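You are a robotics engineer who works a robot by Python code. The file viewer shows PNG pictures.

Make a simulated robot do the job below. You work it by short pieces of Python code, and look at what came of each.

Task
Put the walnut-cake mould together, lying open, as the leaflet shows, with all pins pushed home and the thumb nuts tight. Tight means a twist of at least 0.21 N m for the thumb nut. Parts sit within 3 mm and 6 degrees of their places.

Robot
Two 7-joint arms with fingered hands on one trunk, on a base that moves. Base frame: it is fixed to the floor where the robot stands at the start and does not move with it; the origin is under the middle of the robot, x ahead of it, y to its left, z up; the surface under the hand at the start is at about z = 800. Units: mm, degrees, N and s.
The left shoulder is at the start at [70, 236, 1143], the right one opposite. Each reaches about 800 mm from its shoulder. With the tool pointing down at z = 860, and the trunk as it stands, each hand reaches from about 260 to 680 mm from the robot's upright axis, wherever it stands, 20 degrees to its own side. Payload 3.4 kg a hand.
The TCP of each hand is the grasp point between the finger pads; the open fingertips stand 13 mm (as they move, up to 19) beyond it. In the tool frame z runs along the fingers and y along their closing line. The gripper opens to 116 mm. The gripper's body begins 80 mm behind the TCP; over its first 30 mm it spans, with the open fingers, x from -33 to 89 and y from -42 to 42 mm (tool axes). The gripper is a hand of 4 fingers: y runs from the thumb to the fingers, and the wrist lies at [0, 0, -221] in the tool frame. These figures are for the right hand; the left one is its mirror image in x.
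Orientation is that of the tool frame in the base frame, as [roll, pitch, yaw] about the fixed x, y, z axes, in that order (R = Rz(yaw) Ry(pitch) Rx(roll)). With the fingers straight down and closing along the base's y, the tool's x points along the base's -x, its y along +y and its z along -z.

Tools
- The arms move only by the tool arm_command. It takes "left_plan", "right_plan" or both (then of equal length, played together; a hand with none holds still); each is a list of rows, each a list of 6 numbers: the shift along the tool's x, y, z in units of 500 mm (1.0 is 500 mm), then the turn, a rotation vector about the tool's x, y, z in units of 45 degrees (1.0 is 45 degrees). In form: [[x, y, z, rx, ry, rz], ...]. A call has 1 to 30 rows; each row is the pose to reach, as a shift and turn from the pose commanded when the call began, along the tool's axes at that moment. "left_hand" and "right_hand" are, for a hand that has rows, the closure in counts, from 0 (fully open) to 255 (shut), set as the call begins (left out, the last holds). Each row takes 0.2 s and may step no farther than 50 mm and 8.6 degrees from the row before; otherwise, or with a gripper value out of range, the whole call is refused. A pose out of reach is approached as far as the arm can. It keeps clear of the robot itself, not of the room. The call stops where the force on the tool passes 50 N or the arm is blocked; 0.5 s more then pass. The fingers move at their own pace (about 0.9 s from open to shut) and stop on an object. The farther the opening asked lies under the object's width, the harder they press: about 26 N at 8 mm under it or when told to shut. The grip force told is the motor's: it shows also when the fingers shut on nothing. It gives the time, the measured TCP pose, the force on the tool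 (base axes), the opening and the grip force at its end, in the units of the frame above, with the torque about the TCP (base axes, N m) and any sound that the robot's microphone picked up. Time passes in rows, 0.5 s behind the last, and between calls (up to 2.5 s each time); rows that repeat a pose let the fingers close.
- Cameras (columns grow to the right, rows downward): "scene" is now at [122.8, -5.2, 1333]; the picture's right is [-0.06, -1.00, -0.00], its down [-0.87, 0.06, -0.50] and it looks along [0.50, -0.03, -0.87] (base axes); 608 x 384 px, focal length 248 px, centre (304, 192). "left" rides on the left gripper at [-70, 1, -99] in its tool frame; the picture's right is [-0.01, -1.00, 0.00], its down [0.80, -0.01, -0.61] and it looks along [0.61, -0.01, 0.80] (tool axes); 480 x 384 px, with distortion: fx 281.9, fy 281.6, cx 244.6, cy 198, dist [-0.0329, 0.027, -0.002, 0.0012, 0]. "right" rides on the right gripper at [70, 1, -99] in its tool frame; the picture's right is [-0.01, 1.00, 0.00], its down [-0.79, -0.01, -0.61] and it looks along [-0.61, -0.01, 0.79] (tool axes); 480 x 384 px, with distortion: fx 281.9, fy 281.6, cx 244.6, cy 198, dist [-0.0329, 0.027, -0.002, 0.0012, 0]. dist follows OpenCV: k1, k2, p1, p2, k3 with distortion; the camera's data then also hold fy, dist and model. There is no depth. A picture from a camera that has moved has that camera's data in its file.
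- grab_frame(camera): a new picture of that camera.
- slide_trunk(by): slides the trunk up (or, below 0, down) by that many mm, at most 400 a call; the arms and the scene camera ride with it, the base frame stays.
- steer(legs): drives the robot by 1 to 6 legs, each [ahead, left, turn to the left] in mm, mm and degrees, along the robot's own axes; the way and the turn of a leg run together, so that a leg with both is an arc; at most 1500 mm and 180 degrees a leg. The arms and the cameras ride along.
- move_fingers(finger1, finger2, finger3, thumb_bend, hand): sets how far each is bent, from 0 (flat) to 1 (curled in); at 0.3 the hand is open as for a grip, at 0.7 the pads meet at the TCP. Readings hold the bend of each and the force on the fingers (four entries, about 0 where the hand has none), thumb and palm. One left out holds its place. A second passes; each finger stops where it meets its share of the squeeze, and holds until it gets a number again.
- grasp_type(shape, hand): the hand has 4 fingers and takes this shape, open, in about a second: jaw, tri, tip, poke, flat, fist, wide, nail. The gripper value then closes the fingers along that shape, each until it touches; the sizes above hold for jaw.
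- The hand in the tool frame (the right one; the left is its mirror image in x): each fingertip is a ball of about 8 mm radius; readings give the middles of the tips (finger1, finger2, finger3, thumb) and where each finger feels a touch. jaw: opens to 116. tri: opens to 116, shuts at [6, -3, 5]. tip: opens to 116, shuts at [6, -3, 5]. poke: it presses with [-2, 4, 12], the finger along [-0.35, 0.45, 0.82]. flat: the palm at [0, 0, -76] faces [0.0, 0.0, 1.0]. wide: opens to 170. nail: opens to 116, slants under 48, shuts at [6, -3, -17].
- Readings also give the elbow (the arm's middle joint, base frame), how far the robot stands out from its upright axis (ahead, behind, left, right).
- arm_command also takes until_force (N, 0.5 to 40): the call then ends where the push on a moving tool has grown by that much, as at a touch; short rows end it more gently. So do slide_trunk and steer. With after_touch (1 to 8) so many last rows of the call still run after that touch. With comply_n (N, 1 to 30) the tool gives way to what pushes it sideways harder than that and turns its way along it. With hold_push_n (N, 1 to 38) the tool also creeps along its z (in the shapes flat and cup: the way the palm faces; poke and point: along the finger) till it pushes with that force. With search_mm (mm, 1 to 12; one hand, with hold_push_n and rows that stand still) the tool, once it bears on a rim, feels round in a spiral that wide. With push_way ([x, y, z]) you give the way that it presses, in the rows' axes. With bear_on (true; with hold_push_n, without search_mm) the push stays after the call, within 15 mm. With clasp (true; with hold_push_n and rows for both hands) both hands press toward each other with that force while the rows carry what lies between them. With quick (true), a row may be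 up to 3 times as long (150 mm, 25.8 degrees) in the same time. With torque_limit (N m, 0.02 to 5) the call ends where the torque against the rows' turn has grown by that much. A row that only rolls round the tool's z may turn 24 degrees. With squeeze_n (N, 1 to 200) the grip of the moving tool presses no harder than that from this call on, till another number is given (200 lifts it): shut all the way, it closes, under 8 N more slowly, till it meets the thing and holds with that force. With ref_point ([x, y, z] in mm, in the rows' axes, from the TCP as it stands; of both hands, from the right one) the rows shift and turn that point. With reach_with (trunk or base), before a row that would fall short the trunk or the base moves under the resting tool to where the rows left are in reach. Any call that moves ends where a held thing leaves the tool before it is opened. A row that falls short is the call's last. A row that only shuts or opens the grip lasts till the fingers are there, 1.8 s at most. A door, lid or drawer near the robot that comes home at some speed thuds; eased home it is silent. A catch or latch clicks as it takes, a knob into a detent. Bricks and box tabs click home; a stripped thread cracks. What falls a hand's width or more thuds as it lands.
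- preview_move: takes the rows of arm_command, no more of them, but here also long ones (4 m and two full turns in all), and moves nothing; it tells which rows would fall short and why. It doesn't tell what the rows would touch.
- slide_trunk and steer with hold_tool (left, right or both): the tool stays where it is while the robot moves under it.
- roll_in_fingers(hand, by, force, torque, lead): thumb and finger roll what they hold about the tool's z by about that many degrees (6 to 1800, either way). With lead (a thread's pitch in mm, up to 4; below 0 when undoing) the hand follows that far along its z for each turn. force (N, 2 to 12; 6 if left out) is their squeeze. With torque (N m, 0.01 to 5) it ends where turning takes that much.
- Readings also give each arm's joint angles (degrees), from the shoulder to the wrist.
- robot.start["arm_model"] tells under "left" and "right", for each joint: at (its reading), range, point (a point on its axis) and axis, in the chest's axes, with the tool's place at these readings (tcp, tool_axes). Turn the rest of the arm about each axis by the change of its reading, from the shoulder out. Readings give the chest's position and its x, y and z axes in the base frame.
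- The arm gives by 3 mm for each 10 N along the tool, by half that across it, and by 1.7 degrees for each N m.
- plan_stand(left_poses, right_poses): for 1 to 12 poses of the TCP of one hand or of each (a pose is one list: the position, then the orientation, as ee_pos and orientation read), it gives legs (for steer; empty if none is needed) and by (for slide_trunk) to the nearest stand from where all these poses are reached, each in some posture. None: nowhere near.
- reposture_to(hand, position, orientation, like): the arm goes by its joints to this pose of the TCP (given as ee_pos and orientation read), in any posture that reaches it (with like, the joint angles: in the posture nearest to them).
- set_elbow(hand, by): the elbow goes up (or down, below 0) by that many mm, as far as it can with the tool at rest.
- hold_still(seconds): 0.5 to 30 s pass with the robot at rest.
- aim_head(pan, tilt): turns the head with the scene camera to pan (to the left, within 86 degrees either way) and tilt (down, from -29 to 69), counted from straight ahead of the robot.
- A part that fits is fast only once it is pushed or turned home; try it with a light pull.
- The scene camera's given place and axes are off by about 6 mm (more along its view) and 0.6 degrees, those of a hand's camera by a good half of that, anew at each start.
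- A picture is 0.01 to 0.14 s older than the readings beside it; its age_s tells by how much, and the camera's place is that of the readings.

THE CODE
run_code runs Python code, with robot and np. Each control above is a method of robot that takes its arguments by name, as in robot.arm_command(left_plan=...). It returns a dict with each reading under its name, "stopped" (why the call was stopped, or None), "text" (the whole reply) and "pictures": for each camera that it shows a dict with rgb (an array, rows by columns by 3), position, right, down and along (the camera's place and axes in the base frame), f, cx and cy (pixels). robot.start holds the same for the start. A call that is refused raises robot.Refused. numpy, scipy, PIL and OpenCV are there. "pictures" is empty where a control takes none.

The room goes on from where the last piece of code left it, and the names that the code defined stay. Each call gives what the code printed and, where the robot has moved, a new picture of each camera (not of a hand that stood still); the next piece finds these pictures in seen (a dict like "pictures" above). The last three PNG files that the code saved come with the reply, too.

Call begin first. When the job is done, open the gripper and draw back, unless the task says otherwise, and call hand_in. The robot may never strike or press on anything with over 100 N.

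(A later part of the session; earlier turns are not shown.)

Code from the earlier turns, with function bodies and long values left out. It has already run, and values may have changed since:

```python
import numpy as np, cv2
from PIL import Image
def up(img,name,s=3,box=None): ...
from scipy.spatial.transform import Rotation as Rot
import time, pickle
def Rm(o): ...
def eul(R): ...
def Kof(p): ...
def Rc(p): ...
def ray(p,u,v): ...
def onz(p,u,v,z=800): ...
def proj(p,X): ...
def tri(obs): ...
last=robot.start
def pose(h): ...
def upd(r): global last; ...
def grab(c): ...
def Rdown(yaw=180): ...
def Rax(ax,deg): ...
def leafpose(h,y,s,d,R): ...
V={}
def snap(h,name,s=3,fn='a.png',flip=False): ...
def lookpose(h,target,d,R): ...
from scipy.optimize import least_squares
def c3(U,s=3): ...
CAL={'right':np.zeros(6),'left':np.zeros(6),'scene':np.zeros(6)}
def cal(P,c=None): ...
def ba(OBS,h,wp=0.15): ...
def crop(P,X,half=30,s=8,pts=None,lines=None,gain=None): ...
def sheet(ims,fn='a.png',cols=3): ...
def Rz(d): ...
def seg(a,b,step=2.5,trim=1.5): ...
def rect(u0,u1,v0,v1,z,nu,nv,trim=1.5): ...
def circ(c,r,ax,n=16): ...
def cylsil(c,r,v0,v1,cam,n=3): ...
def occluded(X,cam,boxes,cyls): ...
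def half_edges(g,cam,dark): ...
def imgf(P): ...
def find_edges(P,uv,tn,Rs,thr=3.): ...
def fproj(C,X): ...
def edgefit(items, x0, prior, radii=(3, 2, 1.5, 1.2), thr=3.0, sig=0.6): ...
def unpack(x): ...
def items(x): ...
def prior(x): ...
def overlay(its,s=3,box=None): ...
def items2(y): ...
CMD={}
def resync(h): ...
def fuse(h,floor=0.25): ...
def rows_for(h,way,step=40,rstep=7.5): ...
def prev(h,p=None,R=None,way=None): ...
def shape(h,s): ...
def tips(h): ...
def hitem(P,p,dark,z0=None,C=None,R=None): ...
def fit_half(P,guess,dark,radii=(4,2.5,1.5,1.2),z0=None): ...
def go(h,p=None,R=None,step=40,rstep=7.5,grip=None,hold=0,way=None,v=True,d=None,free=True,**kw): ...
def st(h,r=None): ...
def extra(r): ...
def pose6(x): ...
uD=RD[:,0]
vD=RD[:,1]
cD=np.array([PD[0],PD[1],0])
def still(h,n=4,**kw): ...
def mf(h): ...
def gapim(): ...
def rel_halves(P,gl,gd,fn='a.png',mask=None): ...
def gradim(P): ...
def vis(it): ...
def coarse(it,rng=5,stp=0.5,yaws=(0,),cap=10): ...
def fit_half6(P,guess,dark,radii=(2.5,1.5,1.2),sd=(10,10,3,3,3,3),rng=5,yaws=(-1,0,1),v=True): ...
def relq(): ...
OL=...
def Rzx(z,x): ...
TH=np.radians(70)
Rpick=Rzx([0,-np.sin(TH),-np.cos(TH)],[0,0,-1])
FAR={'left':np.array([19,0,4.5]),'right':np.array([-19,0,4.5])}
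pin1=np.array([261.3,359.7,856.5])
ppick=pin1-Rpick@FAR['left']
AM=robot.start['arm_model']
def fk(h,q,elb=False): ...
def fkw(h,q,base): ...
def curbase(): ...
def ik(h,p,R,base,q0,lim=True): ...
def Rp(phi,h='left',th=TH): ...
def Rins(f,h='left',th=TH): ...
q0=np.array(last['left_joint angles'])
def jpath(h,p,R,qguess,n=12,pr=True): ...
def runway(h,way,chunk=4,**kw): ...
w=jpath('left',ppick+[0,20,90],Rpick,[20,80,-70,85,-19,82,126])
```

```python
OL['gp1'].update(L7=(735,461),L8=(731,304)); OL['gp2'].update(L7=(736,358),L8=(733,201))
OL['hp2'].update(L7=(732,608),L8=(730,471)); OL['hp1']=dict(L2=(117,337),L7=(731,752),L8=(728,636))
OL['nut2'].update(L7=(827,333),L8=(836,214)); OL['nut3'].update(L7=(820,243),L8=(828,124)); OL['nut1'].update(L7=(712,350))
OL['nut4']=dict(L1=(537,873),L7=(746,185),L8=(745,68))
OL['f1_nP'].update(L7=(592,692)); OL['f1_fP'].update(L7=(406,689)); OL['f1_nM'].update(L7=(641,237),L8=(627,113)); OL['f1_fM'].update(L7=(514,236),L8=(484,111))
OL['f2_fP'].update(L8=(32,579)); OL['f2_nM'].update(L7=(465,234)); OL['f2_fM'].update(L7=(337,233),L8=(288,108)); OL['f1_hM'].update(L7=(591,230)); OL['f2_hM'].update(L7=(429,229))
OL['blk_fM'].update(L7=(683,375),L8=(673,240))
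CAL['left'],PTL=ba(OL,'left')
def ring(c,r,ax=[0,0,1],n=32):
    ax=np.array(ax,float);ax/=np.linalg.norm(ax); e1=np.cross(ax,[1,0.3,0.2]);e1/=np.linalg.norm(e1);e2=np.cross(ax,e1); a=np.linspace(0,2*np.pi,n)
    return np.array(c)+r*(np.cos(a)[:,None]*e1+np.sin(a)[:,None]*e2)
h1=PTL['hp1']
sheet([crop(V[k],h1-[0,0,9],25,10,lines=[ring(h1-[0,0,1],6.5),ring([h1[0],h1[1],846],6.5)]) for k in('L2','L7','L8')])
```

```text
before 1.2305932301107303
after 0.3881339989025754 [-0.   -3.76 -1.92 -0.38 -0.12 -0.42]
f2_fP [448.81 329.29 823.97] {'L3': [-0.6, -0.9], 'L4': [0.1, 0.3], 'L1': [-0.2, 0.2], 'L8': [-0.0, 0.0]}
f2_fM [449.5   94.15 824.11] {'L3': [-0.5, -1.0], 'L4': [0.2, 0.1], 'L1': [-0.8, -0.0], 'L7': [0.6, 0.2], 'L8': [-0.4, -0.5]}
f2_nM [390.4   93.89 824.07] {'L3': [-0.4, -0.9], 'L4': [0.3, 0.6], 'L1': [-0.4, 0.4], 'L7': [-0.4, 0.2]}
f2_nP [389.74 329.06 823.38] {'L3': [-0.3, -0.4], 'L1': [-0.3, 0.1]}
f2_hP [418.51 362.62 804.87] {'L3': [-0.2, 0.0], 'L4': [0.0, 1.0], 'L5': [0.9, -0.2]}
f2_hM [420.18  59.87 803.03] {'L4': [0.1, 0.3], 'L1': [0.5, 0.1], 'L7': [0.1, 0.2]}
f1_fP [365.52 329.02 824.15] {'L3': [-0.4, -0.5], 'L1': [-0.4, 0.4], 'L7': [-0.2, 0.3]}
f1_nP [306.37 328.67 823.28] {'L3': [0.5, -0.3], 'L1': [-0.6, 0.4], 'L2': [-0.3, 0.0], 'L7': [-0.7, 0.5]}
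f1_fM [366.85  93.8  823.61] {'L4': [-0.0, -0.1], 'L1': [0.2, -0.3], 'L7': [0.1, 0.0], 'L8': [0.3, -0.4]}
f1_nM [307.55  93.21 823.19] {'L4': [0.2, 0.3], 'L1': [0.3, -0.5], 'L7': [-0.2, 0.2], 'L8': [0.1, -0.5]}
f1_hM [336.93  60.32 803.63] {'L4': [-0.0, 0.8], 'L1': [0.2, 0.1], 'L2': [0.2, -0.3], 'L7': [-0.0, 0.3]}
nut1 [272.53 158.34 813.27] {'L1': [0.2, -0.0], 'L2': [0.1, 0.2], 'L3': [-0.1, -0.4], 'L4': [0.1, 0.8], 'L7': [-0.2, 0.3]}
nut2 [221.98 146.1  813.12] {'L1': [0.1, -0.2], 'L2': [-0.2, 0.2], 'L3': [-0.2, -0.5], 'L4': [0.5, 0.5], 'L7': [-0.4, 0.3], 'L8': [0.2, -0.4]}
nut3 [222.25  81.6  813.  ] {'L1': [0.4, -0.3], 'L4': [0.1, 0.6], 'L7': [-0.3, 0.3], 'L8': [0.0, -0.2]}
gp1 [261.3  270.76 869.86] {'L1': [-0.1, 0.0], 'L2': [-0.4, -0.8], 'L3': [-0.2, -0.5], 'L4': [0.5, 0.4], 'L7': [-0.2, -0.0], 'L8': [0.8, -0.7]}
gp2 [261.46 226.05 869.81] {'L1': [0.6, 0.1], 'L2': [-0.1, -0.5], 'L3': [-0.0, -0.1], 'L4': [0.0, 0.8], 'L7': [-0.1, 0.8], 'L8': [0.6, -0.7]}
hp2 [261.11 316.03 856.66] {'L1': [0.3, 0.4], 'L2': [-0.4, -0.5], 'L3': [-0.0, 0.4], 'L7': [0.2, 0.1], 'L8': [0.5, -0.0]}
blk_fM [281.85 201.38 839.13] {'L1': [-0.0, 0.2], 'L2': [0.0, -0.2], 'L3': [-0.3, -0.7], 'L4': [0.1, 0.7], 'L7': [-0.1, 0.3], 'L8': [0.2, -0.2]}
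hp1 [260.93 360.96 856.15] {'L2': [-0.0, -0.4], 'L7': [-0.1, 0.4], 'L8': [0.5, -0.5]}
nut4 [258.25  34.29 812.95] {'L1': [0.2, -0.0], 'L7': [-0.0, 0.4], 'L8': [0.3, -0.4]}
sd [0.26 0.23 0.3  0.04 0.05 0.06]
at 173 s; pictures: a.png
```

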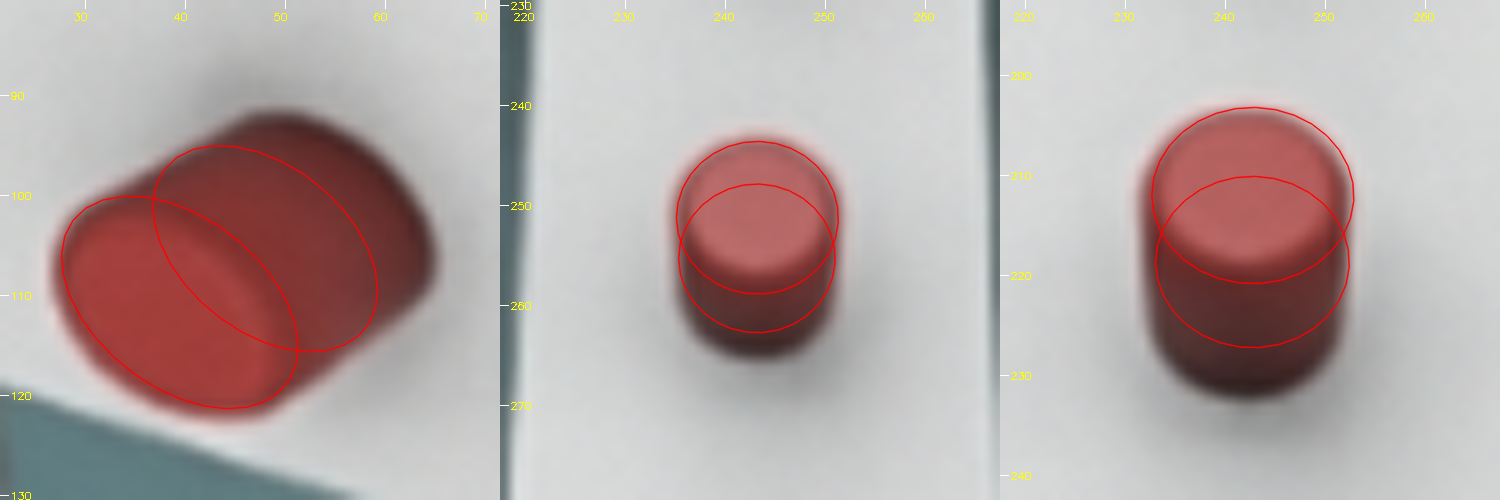

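```python
NOM={}
for h in('left','right'):
    ps=[];rs=[]
    for k,P in V.items():
        if P['hand']==h:
            R=Rm(P['ori']); ps.append(R.T@(P['position']-P['tcp'])); rs.append(R.T@Rc(P))
    NOM[h]=(np.mean(ps,0),Rot.from_matrix(np.array(rs)).mean().as_matrix()); print(h,len(ps),NOM[h][0],np.std(ps,0)); print(NOM[h][1]*100)
def toolcam(P,c=None):
    # the picture's camera, placed in the tool frame
    Q=dict(P); Q['position']=NOM[P['hand']][0]; Q['right'],Q['down'],Q['along']=NOM[P['hand']][1].T; return cal(Q,c)
def sphere_outline(C,c,r): 
    d=np.array(c)-C['position']; D=np.linalg.norm(d); return ring(np.array(c)-d/D*r*r/D,r*np.sqrt(1-r*r/D/D),d)
def tipsheet(P,T,r=8,half=22,s=8):
    C=toolcam(P); Q=dict(C); Q.pop('hand'); 
    return [crop(Q,t,half,s,lines=[sphere_outline(C,t,r)]) for t in T]
TL=np.array(robot.start['left_fingertips']); TR=np.array(robot.start['right_fingertips'])
sheet(tipsheet(V['L7'],TL)+tipsheet(V['L8'],tips('left'))+tipsheet(V['R2'],TR),cols=4)
```

```text
left 8 [-69.78   0.55 -99.15] [0.75 1.12 0.74]
[[  -0.93   79.42   60.75]
 [-100.     -0.73   -0.58]
 [  -0.02  -60.76   79.43]]
right 30 [ 69.91   0.56 -99.  ] [1.06 0.93 0.86]
[[ -0.88 -79.49 -60.67]
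 [100.    -0.68  -0.57]
 [  0.04 -60.67  79.49]]
at 173 s; pictures: a.png
```

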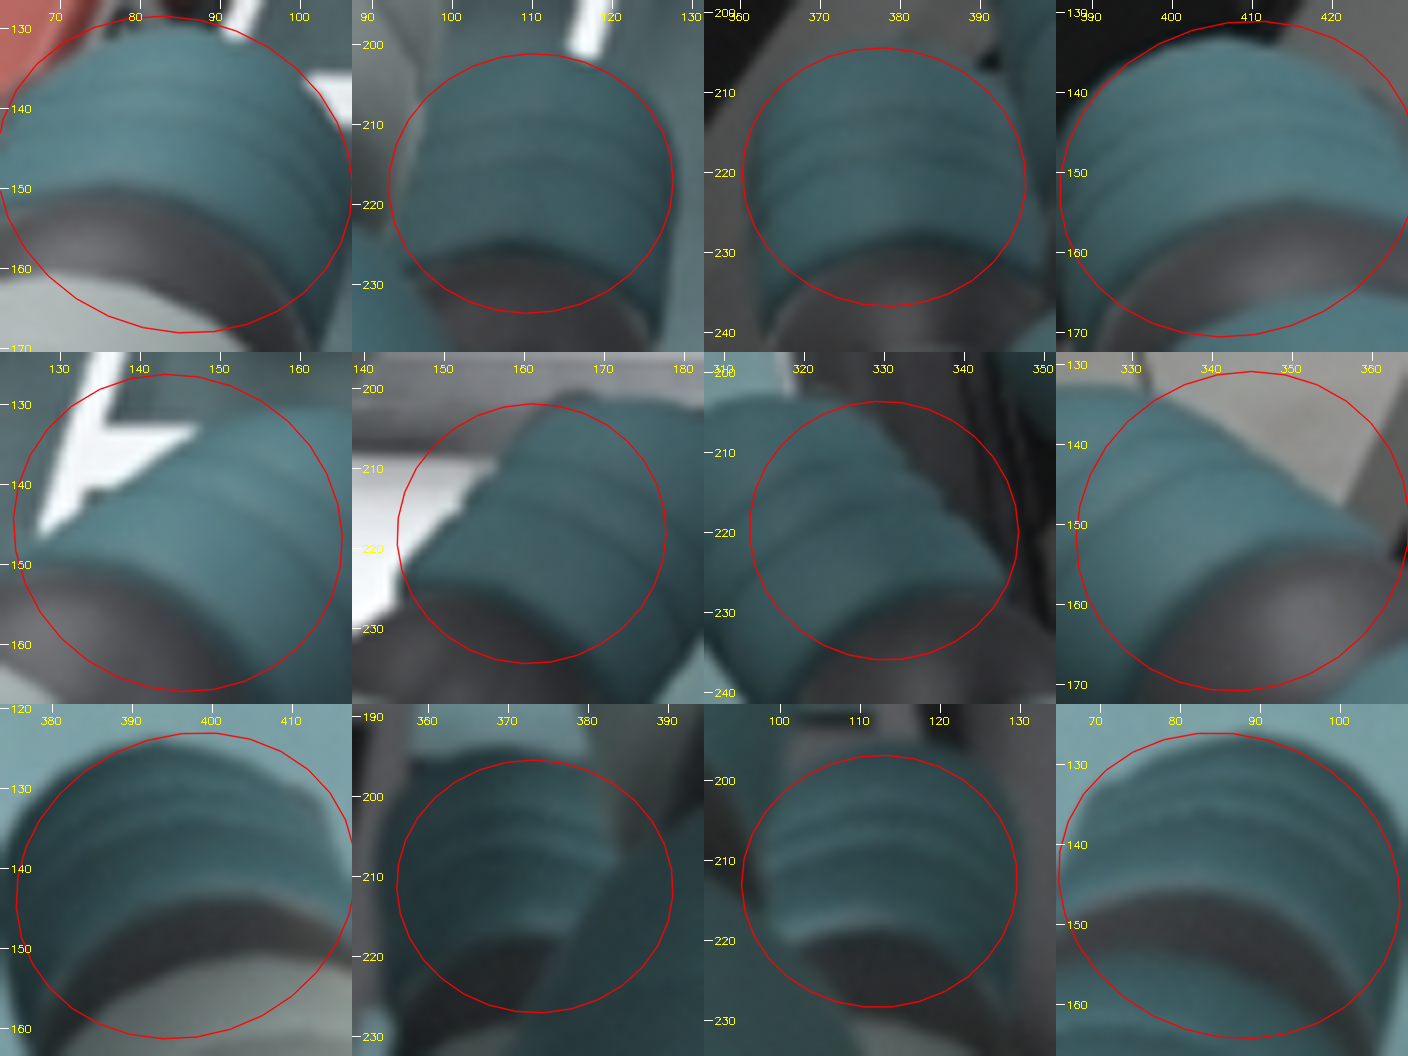

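```python
GF=dict(a=29.5,b=117.5,h=24.,ai=25.,bi=21.7,pit=54.,ta=16.,tb=166.,th=4.,vs=151.3,rh=3.5)
def frame_edges(g,cam=None):
    E=[rect(-g['a'],g['a'],-g['b'],g['b'],g['h'],10,30)]
    for k in(-1.5,-.5,.5,1.5): E.append(rect(-g['ai'],g['ai'],k*g['pit']-g['bi'],k*g['pit']+g['bi'],g['h'],6,6,3))
    for k in(-1,1):
        E.append(circ([0,k*g['vs'],g['th']],g['rh'],'z',10))
        E+=[seg([e*g['ta'],k*(g['b']+4),g['th']],[e*g['ta'],k*g['tb'],g['th']],-6) for e in(-1,1)]+[seg([-g['ta'],k*g['tb'],g['th']],[g['ta'],k*g['tb'],g['th']],-5)]
    return np.vstack(E),[([-g['a'],-g['b'],g['h']-5],[g['a'],g['b'],g['h']]),([-16,g['b']-5,0],[16,g['b'],g['h']]),([-16,-g['b'],0],[16,-g['b']+5,g['h']])],[]
fk_=[k for k in GF if k!='h']; nf=len(fk_); vsl=['L1','L2','L3','L4','L5','L6','L7','L8']
m8=np.zeros((384,480),np.uint8); cv2.fillPoly(m8,[(np.array([(480,380),(560,430),(590,660),(420,920),(500,1152),(0,1152),(30,600),(340,440)])/3).astype(np.int32)],1); m8[:,290:]=1; V['L8']['mask']=m8
def unpackf(x):
    g=dict(GF); g.update(zip(fk_,x[:nf])); return g,x[nf:nf+6],x[nf+6:nf+9],x[nf+9:nf+12],x[nf+12],x[nf+13:].reshape(-1,6)
def itemsf(x):
    g,c,p1,p2,z0,dv=unpackf(x); out=[]; E,bx,cy=frame_edges(g); R1,R2=Rz(p1[2]),Rz(p2[2])
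    for i,k in enumerate(vsl):
        C=cal(V[k],c+dv[i])
        out.append((V[k],C,E,R1,np.array([p1[0],p1[1],z0]),bx,cy)); out.append((V[k],C,E,R2,np.array([p2[0],p2[1],z0]),bx,cy))
    return out
x0=np.r_[[GF[k] for k in fk_],CAL['left'],336.5,211.2,0.3,419.6,211.6,0.2,799.7,np.zeros(6*len(vsl))]
def priorf(x):
    g,c,p1,p2,z0,dv=unpackf(x)
    return np.r_[(x[:nf]-x0[:nf])/3,c[:3]/4,c[3:]/.4,(z0-800)/5,(dv[:,:3]/.7).ravel(),(dv[:,3:]/.07).ravel()]
t0=time.time()
xf,info=edgefit(itemsf,x0,priorf,radii=(2.5,1.5,1.2))
print(time.time()-t0,info['n'],info['mad'])
g,c,p1,p2,z0,dv=unpackf(xf); print({k:round(float(v),2) for k,v in g.items()},c,p1,p2,z0); print(dv)
its=itemsf(xf)
sheet([overlay(its[4:6],2),overlay(its[12:14],2)],'a.png',2)
```

```text
5.508788108825684 [195, 195, 143, 7, 168, 195, 169, 215, 226, 203, 221, 221, 222, 130, 132, 163] 0.09893397300118224
{'a': 29.62, 'b': 117.54, 'h': 24.0, 'ai': 25.67, 'bi': 22.21, 'pit': 53.91, 'ta': 15.79, 'tb': 166.52, 'th': 3.1, 'vs': 151.71, 'rh': 3.62} [ 0.28 -3.59 -1.35 -0.35 -0.1  -0.25] [335.98 211.14   0.03] [418.92 211.18   0.01] 799.8234633152538
[[-0.84  0.    0.25 -0.01 -0.01  0.  ]
 [-0.54 -0.21 -0.2  -0.01 -0.02  0.03]
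 [-0.12 -0.18 -0.38  0.01 -0.01 -0.08]
 [ 0.23  0.82 -0.1  -0.04 -0.   -0.03]
 [ 0.35 -0.49  0.12  0.05  0.02 -0.02]
 [ 0.89  0.14  0.13  0.02  0.03  0.03]
 [-0.22  0.08  0.22 -0.05  0.    0.04]
 [ 0.24 -0.29 -0.09  0.02  0.    0.01]]
at 173 s; pictures: a.png
```

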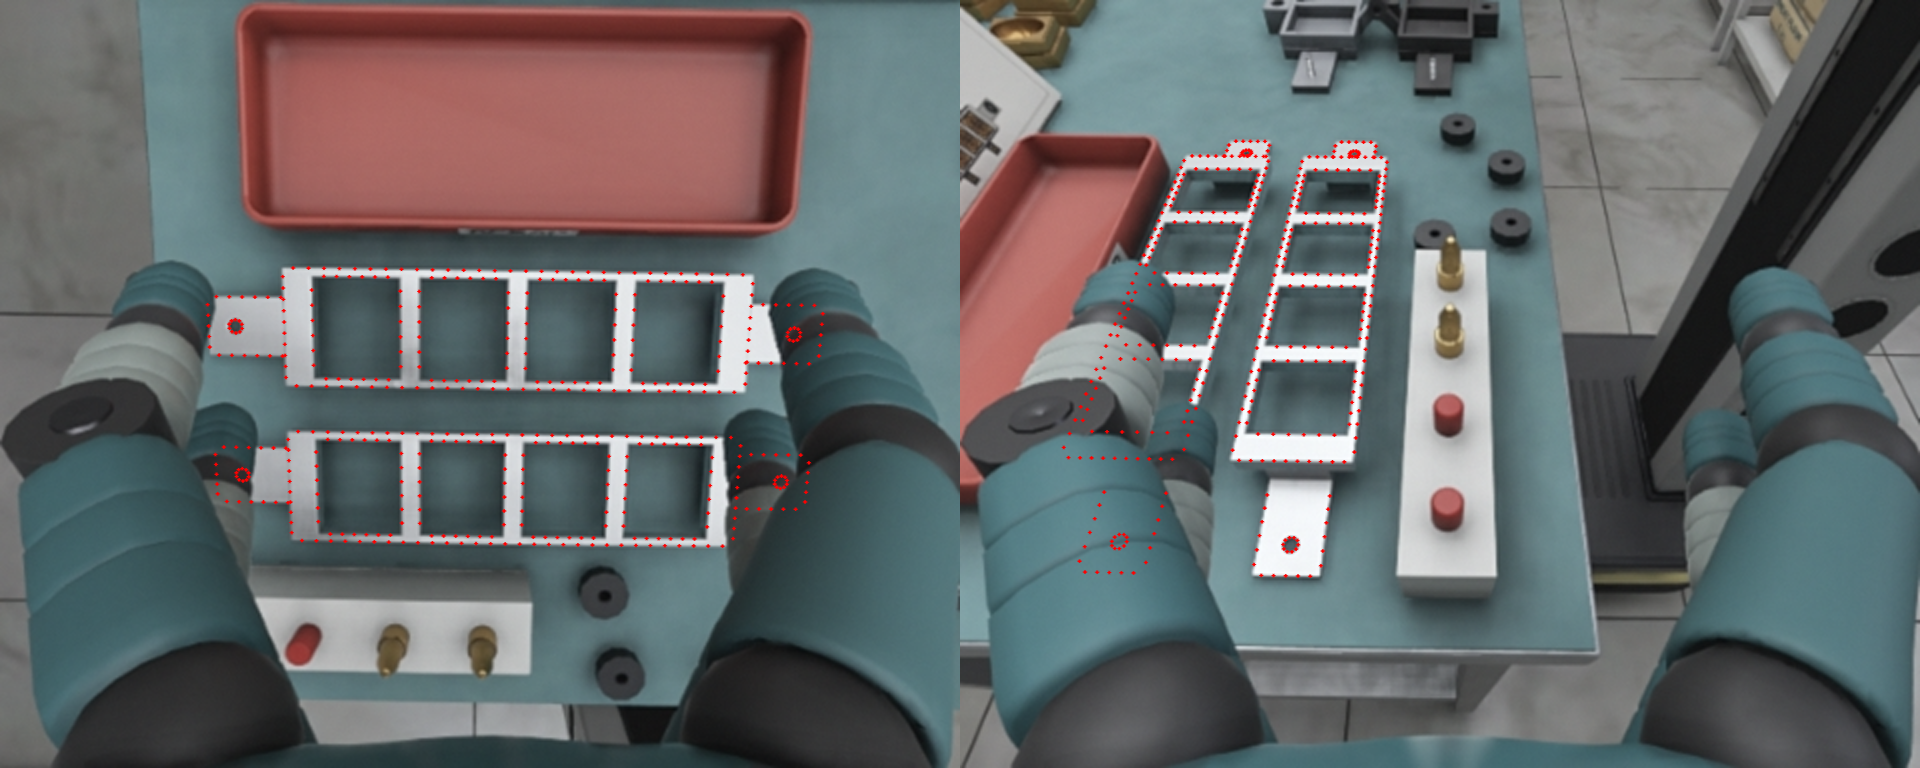

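```python
GF.update(g); CAL['left']=c.copy(); PF1=p1.copy(); PF2=p2.copy()
CV={k:cal(V[k],c+dv[i]) for i,k in enumerate(vsl)}
for n in ['hp1','hp2','gp1','gp2','nut1','nut2','nut3','nut4','blk_fM']:
    PTL[n],e=tri([(CV[k],*c3(u)) for k,u in OL[n].items()]); print(n,PTL[n],e)
pin1=np.r_[PTL['hp1'][:2],849.5]
ppick=pin1-Rpick@FAR['left']
r=go('left',ppick+[0,18,12],Rpick,grip=185,step=10,hold=3)
P=snap('left','L9',fn=None)
Image.fromarray(crop(P,pin1,70,7,lines=[ring(np.r_[pin1[:2],856],6.6),ring(np.r_[pin1[:2],839.3],6.6)])).save('a.png'); print(tips('left'))
```

```text
hp1 [260.86 360.86 855.91] [[0.2, 0.4], [0.0, 0.2], [-0.3, -0.0]]
hp2 [261.09 315.92 856.35] [[0.4, 0.0], [-0.0, -0.2], [0.1, 0.7], [0.1, -0.2], [-0.4, 0.5]]
gp1 [260.91 270.68 869.46] [[-0.3, -0.2], [-0.1, -0.2], [-0.1, 0.0], [0.1, -0.3], [-0.1, -0.2], [0.3, -0.1]]
gp2 [260.99 225.91 869.42] [[0.5, 0.1], [0.2, -0.1], [0.1, 0.4], [-0.2, 0.1], [-0.0, 0.4], [0.1, -0.2]]
nut1 [271.83 157.99 812.49] [[0.1, -0.1], [0.2, 0.3], [0.0, 0.0], [-0.0, 0.1], [-0.1, 0.2]]
nut2 [221.18 145.93 812.54] [[-0.2, -0.1], [-0.2, 0.4], [-0.2, -0.0], [0.4, -0.0], [-0.3, 0.0], [-0.1, 0.1]]
nut3 [221.15  81.29 812.53] [[0.0, -0.0], [0.1, 0.3], [-0.0, -0.1], [-0.1, 0.2]]
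nut4 [257.27  34.74 812.93] [[-0.0, 0.1], [-0.0, 0.1], [-0.0, 0.0]]
blk_fM [281.28 201.14 838.7 ] [[-0.1, 0.2], [0.2, 0.2], [-0.1, -0.1], [-0.0, 0.2], [-0.0, 0.0], [-0.2, 0.3]]
l t 174.8 pos [261.6 378.1 880.3] ori [179.6  69.9  89.7] F [0.6, 0.3, -0.1] M [0.0, 0.01, -0.01] gap 31.3 ff 0.2
  >> left_mean force: [-0.04, 0.26, -0.62]
  >> right_mean force: [0.16, 0.25, 0.06]
[[-19.1  24.1   4.9]
 [ 19.   24.2   4.6]
 [ 18.9 -24.1   5. ]
 [-18.5 -24.5   4.9]]
at 175 s; pictures: scene, left, a.png
```

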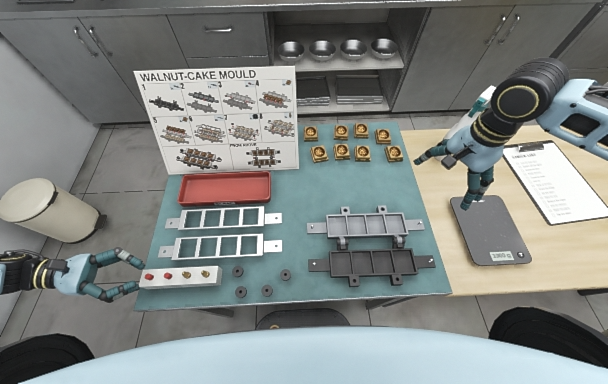

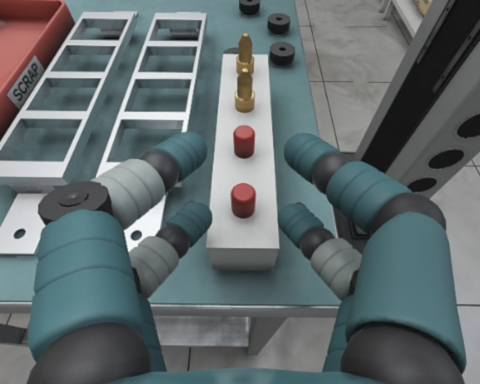

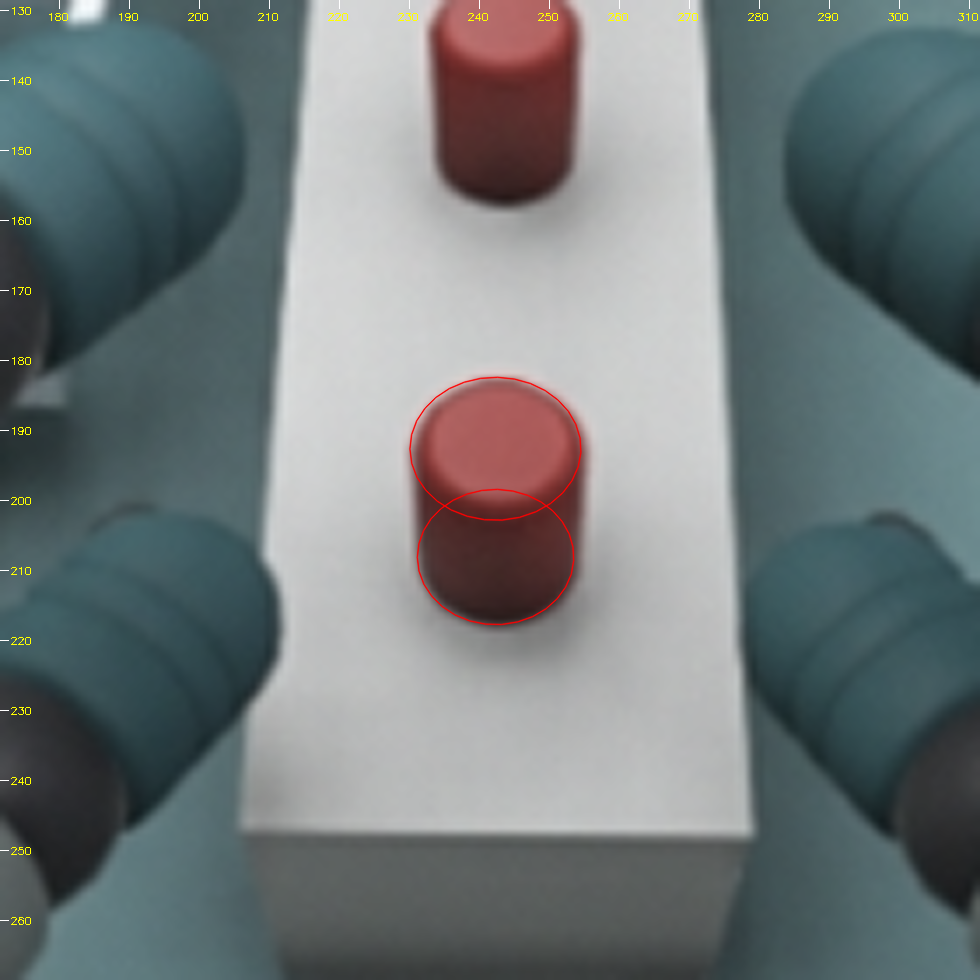

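```python
def cyl_edges(r,z0,z1,cam,top=True,bot=True,n=24,nl=6,ch=0.0):
    d=np.array(cam[:2]);D=np.linalg.norm(d);a0=np.arctan2(d[1],d[0]);al=np.arccos(min(r/D,1))
    E=[seg([r*np.cos(a0+s*al),r*np.sin(a0+s*al),z0],[r*np.cos(a0+s*al),r*np.sin(a0+s*al),z1],-nl,1.5) for s in(1,-1)]
    def arc(z,aa,ab,rr):
        a=np.linspace(aa,ab,n//2); return np.c_[rr*np.cos(a),rr*np.sin(a),np.full(len(a),z),-np.sin(a),np.cos(a),0*a]
    if top: E.append(arc(z1-ch,a0+al,a0+2*np.pi-al,r-ch))
    if bot: E.append(arc(z0+ch,a0-al,a0+al,r-ch))
    return np.vstack(E)
NOMASK=np.zeros((384,480),np.uint8)
def fit_vcyl(P,xy,r,z0,z1,ch=0.3,rng=4):
    P.setdefault('mask',NOMASK); C=cal(P); x0=np.array([xy[0],xy[1],0.])
    def it(x):
        t=np.array([x[0],x[1],x[2]]); return [(P,C,cyl_edges(r,z0,z1,C['position']-t,ch=ch),np.eye(3),t,[],[])]
    s,d,_=coarse(it(x0)[0],rng,cap=25); x0+=d
    x,info=edgefit(it,x0,lambda x:(x-x0)/[5,5,.7],radii=(2,1.5)); return x,it(x)[0]
def to_tool(P,X):
    C=cal(P); T=toolcam(P); return T['position']+Rc(T)@Rc(C).T@(np.array(X)-C['position'])
r=go('left',ppick,Rpick,step=4,until_force=3)
P=snap('left','L10',fn=None)
x,it=fit_vcyl(P,pin1,6.5,839,856); print(x,to_tool(P,[x[0],x[1],849.5+x[2]]),tips('left'))
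Image.fromarray(overlay([it],8,(180,150,310,270))).save('a.png')
```

```text
l t 176.5 pos [260.4 357.5 870.1] ori [179.7  69.9  89.6] F [0.0, 0.3, 0.3] M [0.02, 0.02, 0.05] gap 31.3 ff 0.1
[260.45 359.93   0.65] [19.61  0.65  3.05] [[-19.1  24.1   4.9]
 [ 19.   24.2   4.6]
 [ 18.9 -24.1   5. ]
 [-18.5 -24.5   4.9]]
at 177 s; pictures: scene, left, a.png
```

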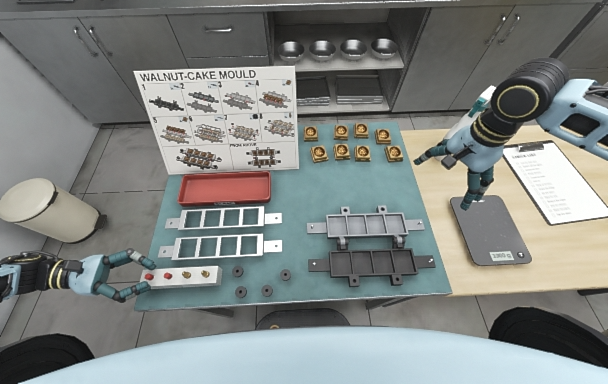

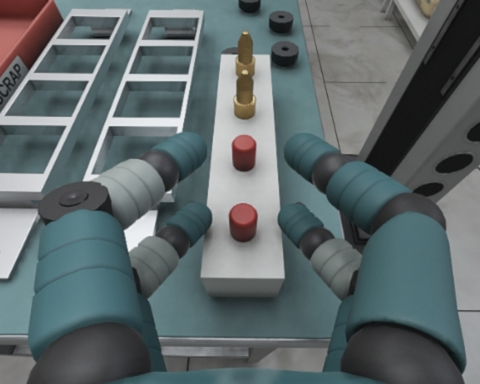

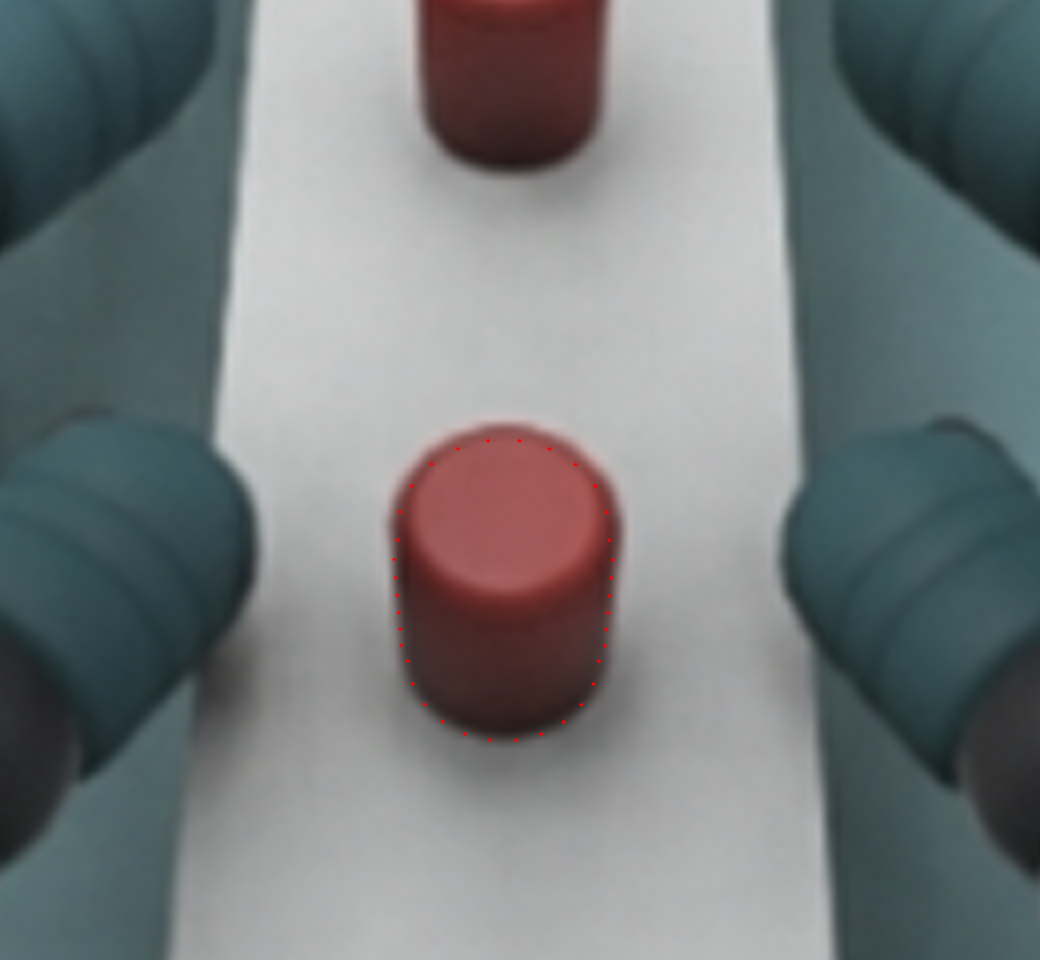

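```python
r=go('left',d=Rpick@[0,0.5,0],v=False)
r=go('left',grip=255,hold=6,squeeze_n=200)
print(tips('left'),r['left_finger forces'])
P=snap('left','L11',fn=None); im1=crop(P,[244,220],60,6)
r=go('left',d=[0,0,10],step=2,hold=3,until_force=10)
P=snap('left','L12',fn=None); im2=crop(P,[244,220],60,6)
sheet([im1,im2],cols=2)
```

```text
l t 179.4 pos [261.  357.6 868.7] ori [179.6  70.   89.7] F [-1.1, -2.0, -0.6] M [-0.07, -0.01, 0.0] gap 2.8 ff 26.2
  >> left_mean force: [0.23, -0.36, -0.14]
  >> left_touch: [-, [18.6, 7.2, 3.0], [18.7, -7.0, 3.1], -]
  >> right_mean force: [-0.13, -0.03, -0.06]
[[-18.8   5.6   4.3]
 [ 19.2  10.6   4.1]
 [ 19.5 -10.9   3.8]
 [-18.9  -3.    3.2]] [0.0, 22.9, 22.8, 0.1, 0.0, 0.1]
l t 181.2 pos [262.  357.9 878.2] ori [179.6  70.   89.7] F [-0.4, -0.8, -1.0] M [0.01, -0.01, -0.02] gap 2.8 ff 25.9
  >> left_mean force: [0.3, -1.0, -0.44]
  >> left_touch: [-, [18.9, 8.3, 2.7], [19.1, -7.3, 3.4], -]
  >> right_mean force: [0.02, 0.0, 0.23]
at 181 s; pictures: scene, left, a.png
```

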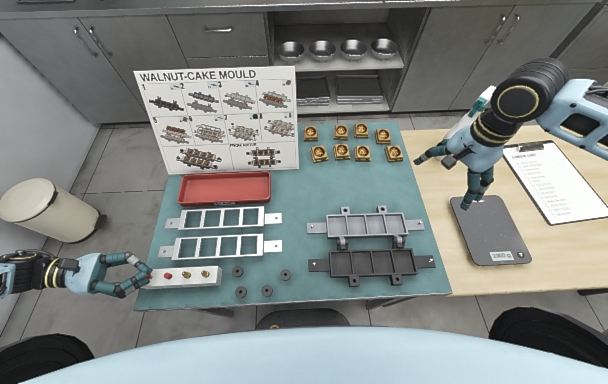

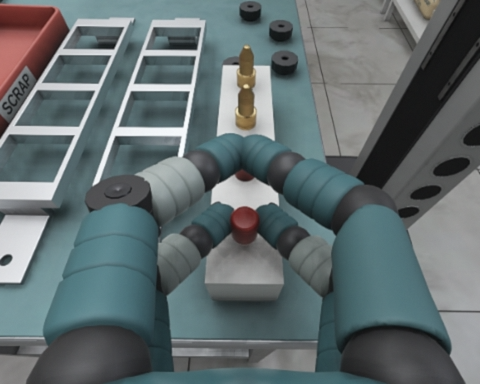

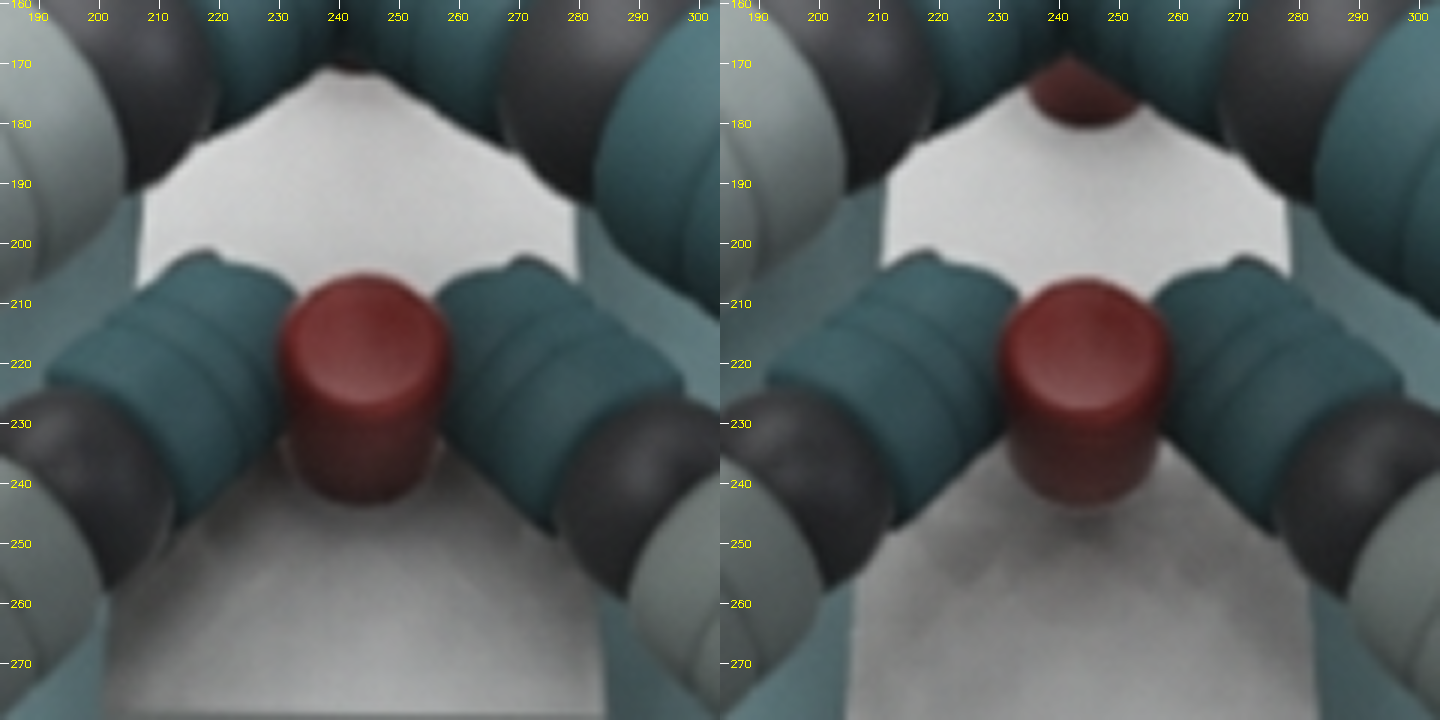

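```python
r=go('left',d=[0,0,50],step=4,until_force=8)
r=go('left',d=[60,-10,30],step=20)
P=snap('left','L13',fn=None); im2=crop(P,[244,235],45,10)
sheet([im2],cols=1)
```

```text
l t 184.3 pos [261.6 356.9 927.8] ori [179.6  69.8  89.8] F [-0.3, -0.1, -0.4] M [0.01, 0.01, 0.03] gap 2.8 ff 25.7
  >> left_touch: [-, [19.1, 7.2, 3.1], [19.1, -7.5, 2.7], -]
l t 185.5 pos [322.5 348.5 958.4] ori [-179.8   69.9   90. ] F [-0.2, 0.3, -0.4] M [-0.02, 0.02, -0.01] gap 2.8 ff 26.1
  >> left_touch: [-, [19.5, 6.9, 2.8], [19.6, -5.8, 3.5], -]
at 186 s; pictures: scene, left, a.png
```

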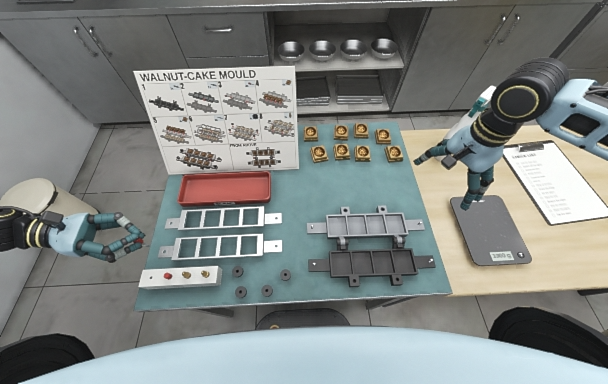

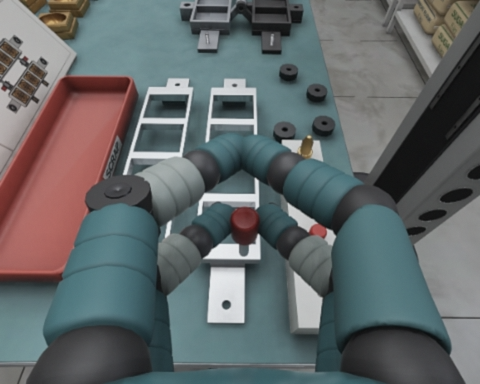

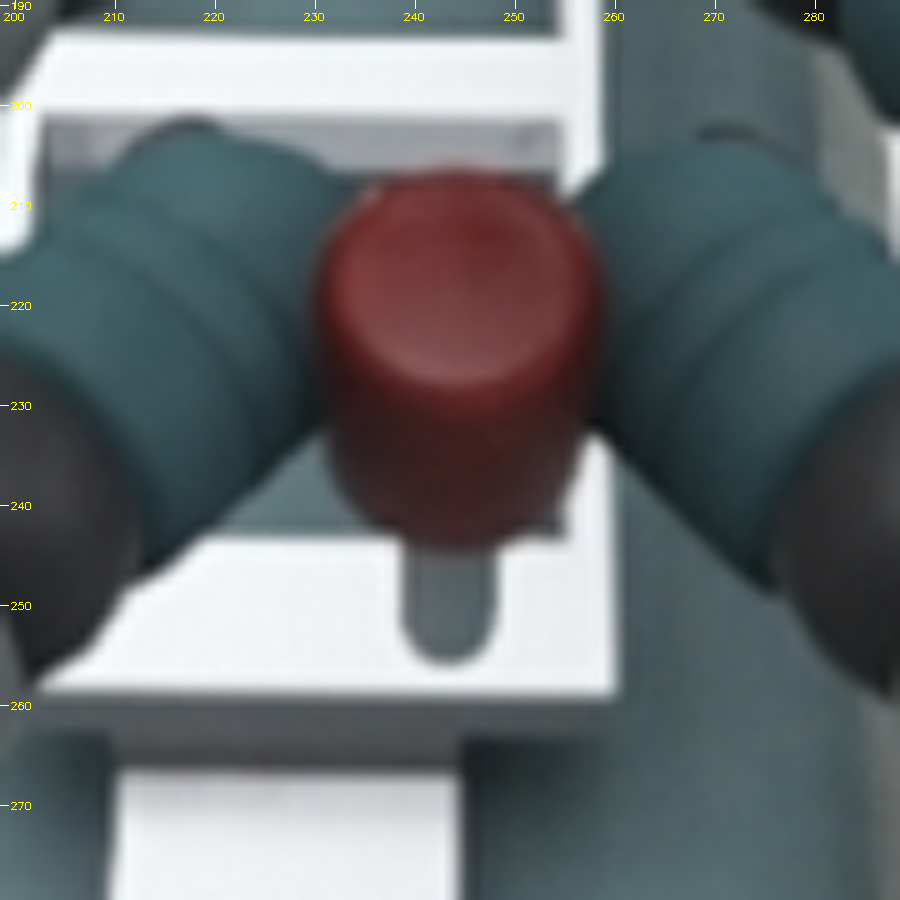

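```python
HP=cD+uD*52+vD*89.5+[0,0,830.8]; HM=cD+uD*52-vD*89.5+[0,0,830.8]; print(HP,HM)
RiP=Rins(-vD)
pre=HP+vD*60+[0,0,70]-RiP@FAR['left']; print(pre)
r=go('left',[340,300,980])
w=jpath('left',[340,120,960],RiP,[56,19,-99,97,-124,56,83])
for p,R in w: print(p,R[:,2],R[:,0])
```

```text
[ 329.42 -105.02  830.8 ] [ 326.05 -283.99  830.8 ]
[330.91 -25.64 898.53]
l t 186.5 pos [339.9 301.  980.3] ori [-179.8   69.7   90. ] F [0.0, 0.0, 0.5] M [0.03, -0.05, -0.01] gap 2.8 ff 25.6
  >> left_touch: [-, [19.5, 7.0, 2.0], [19.2, -6.8, 3.2], -]
target q [  66.   62.  -89.  130. -103.   64.   66.] 0.0
[339.98 285.23 978.4 ] [-0.11 -0.92 -0.39] [ 0.21  0.36 -0.91]
[339.98 270.21 976.73] [-0.2  -0.88 -0.44] [ 0.41  0.33 -0.85]
[339.98 255.19 975.06] [-0.28 -0.83 -0.49] [ 0.6   0.25 -0.76]
[339.98 240.17 973.38] [-0.33 -0.76 -0.55] [ 0.76  0.13 -0.64]
[339.99 225.15 971.71] [-0.37 -0.69 -0.62] [ 0.87 -0.03 -0.49]
[339.99 210.12 970.04] [-0.38 -0.62 -0.68] [ 0.92 -0.2  -0.33]
[339.99 195.1  968.36] [-0.37 -0.55 -0.75] [ 0.91 -0.39 -0.16]
[339.99 180.08 966.69] [-0.33 -0.49 -0.81] [ 0.83 -0.56  0.  ]
[339.99 165.06 965.02] [-0.27 -0.43 -0.86] [ 0.68 -0.72  0.15]
[340.   150.04 963.35] [-0.2  -0.39 -0.9 ] [ 0.48 -0.84  0.26]
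[340.   135.02 961.67] [-0.11 -0.36 -0.93] [ 0.24 -0.92  0.32]
[340. 120. 960.] [-0.01 -0.34 -0.94] [-0.02 -0.94  0.34]
at 186 s; pictures: scene, left
```

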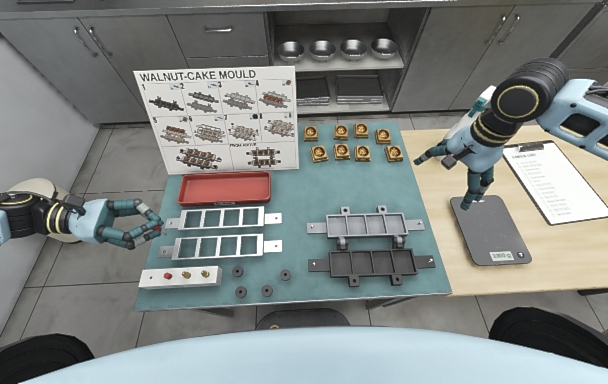

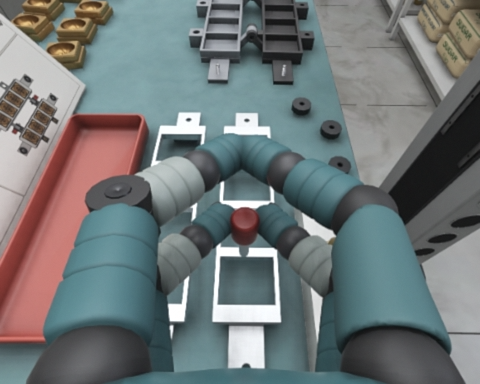

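```python
r=runway('left',w,chunk=6)
r=go('left',pre,RiP,step=25); print(last['left_joint angles'])
r=go('right',[360,-280,1000],Rdown(200),v=False)
r=go('right',[330,-190,945],Rdown(268))
Pl=snap('left','L14',fn='a.png'); Pr=snap('right','R14',fn='b.png')
```

```text
l t 193.8 pos [338.2 117.8 961.1] ori [-180.   -20.   -91.3] F [-0.6, -0.2, 0.3] M [0.01, 0.01, 0.02] gap 1.5 ff 25.6
  >> heard: thud, thud, thud
[57.3, 62.3, -79.5, 130.6, -105.0, 67.2, 64.5]
l t 196.4 pos [330.3 -26.7 900.3] ori [-180.   -20.   -91.2] F [-0.9, -0.3, -0.8] M [0.01, -0.04, 0.01] gap 1.5 ff 25.8
[53.5, 30.4, -87.0, 114.4, -122.3, 68.7, 81.8]
r t 201.8 pos [ 330.6 -190.2  945. ] ori [-179.8    0.   -92.1] F [0.0, 0.8, 0.6] M [-0.01, 0.03, 0.0] gap 115.9 ff 0.1
at 202 s; pictures: scene, right, left, a.png, b.png
```

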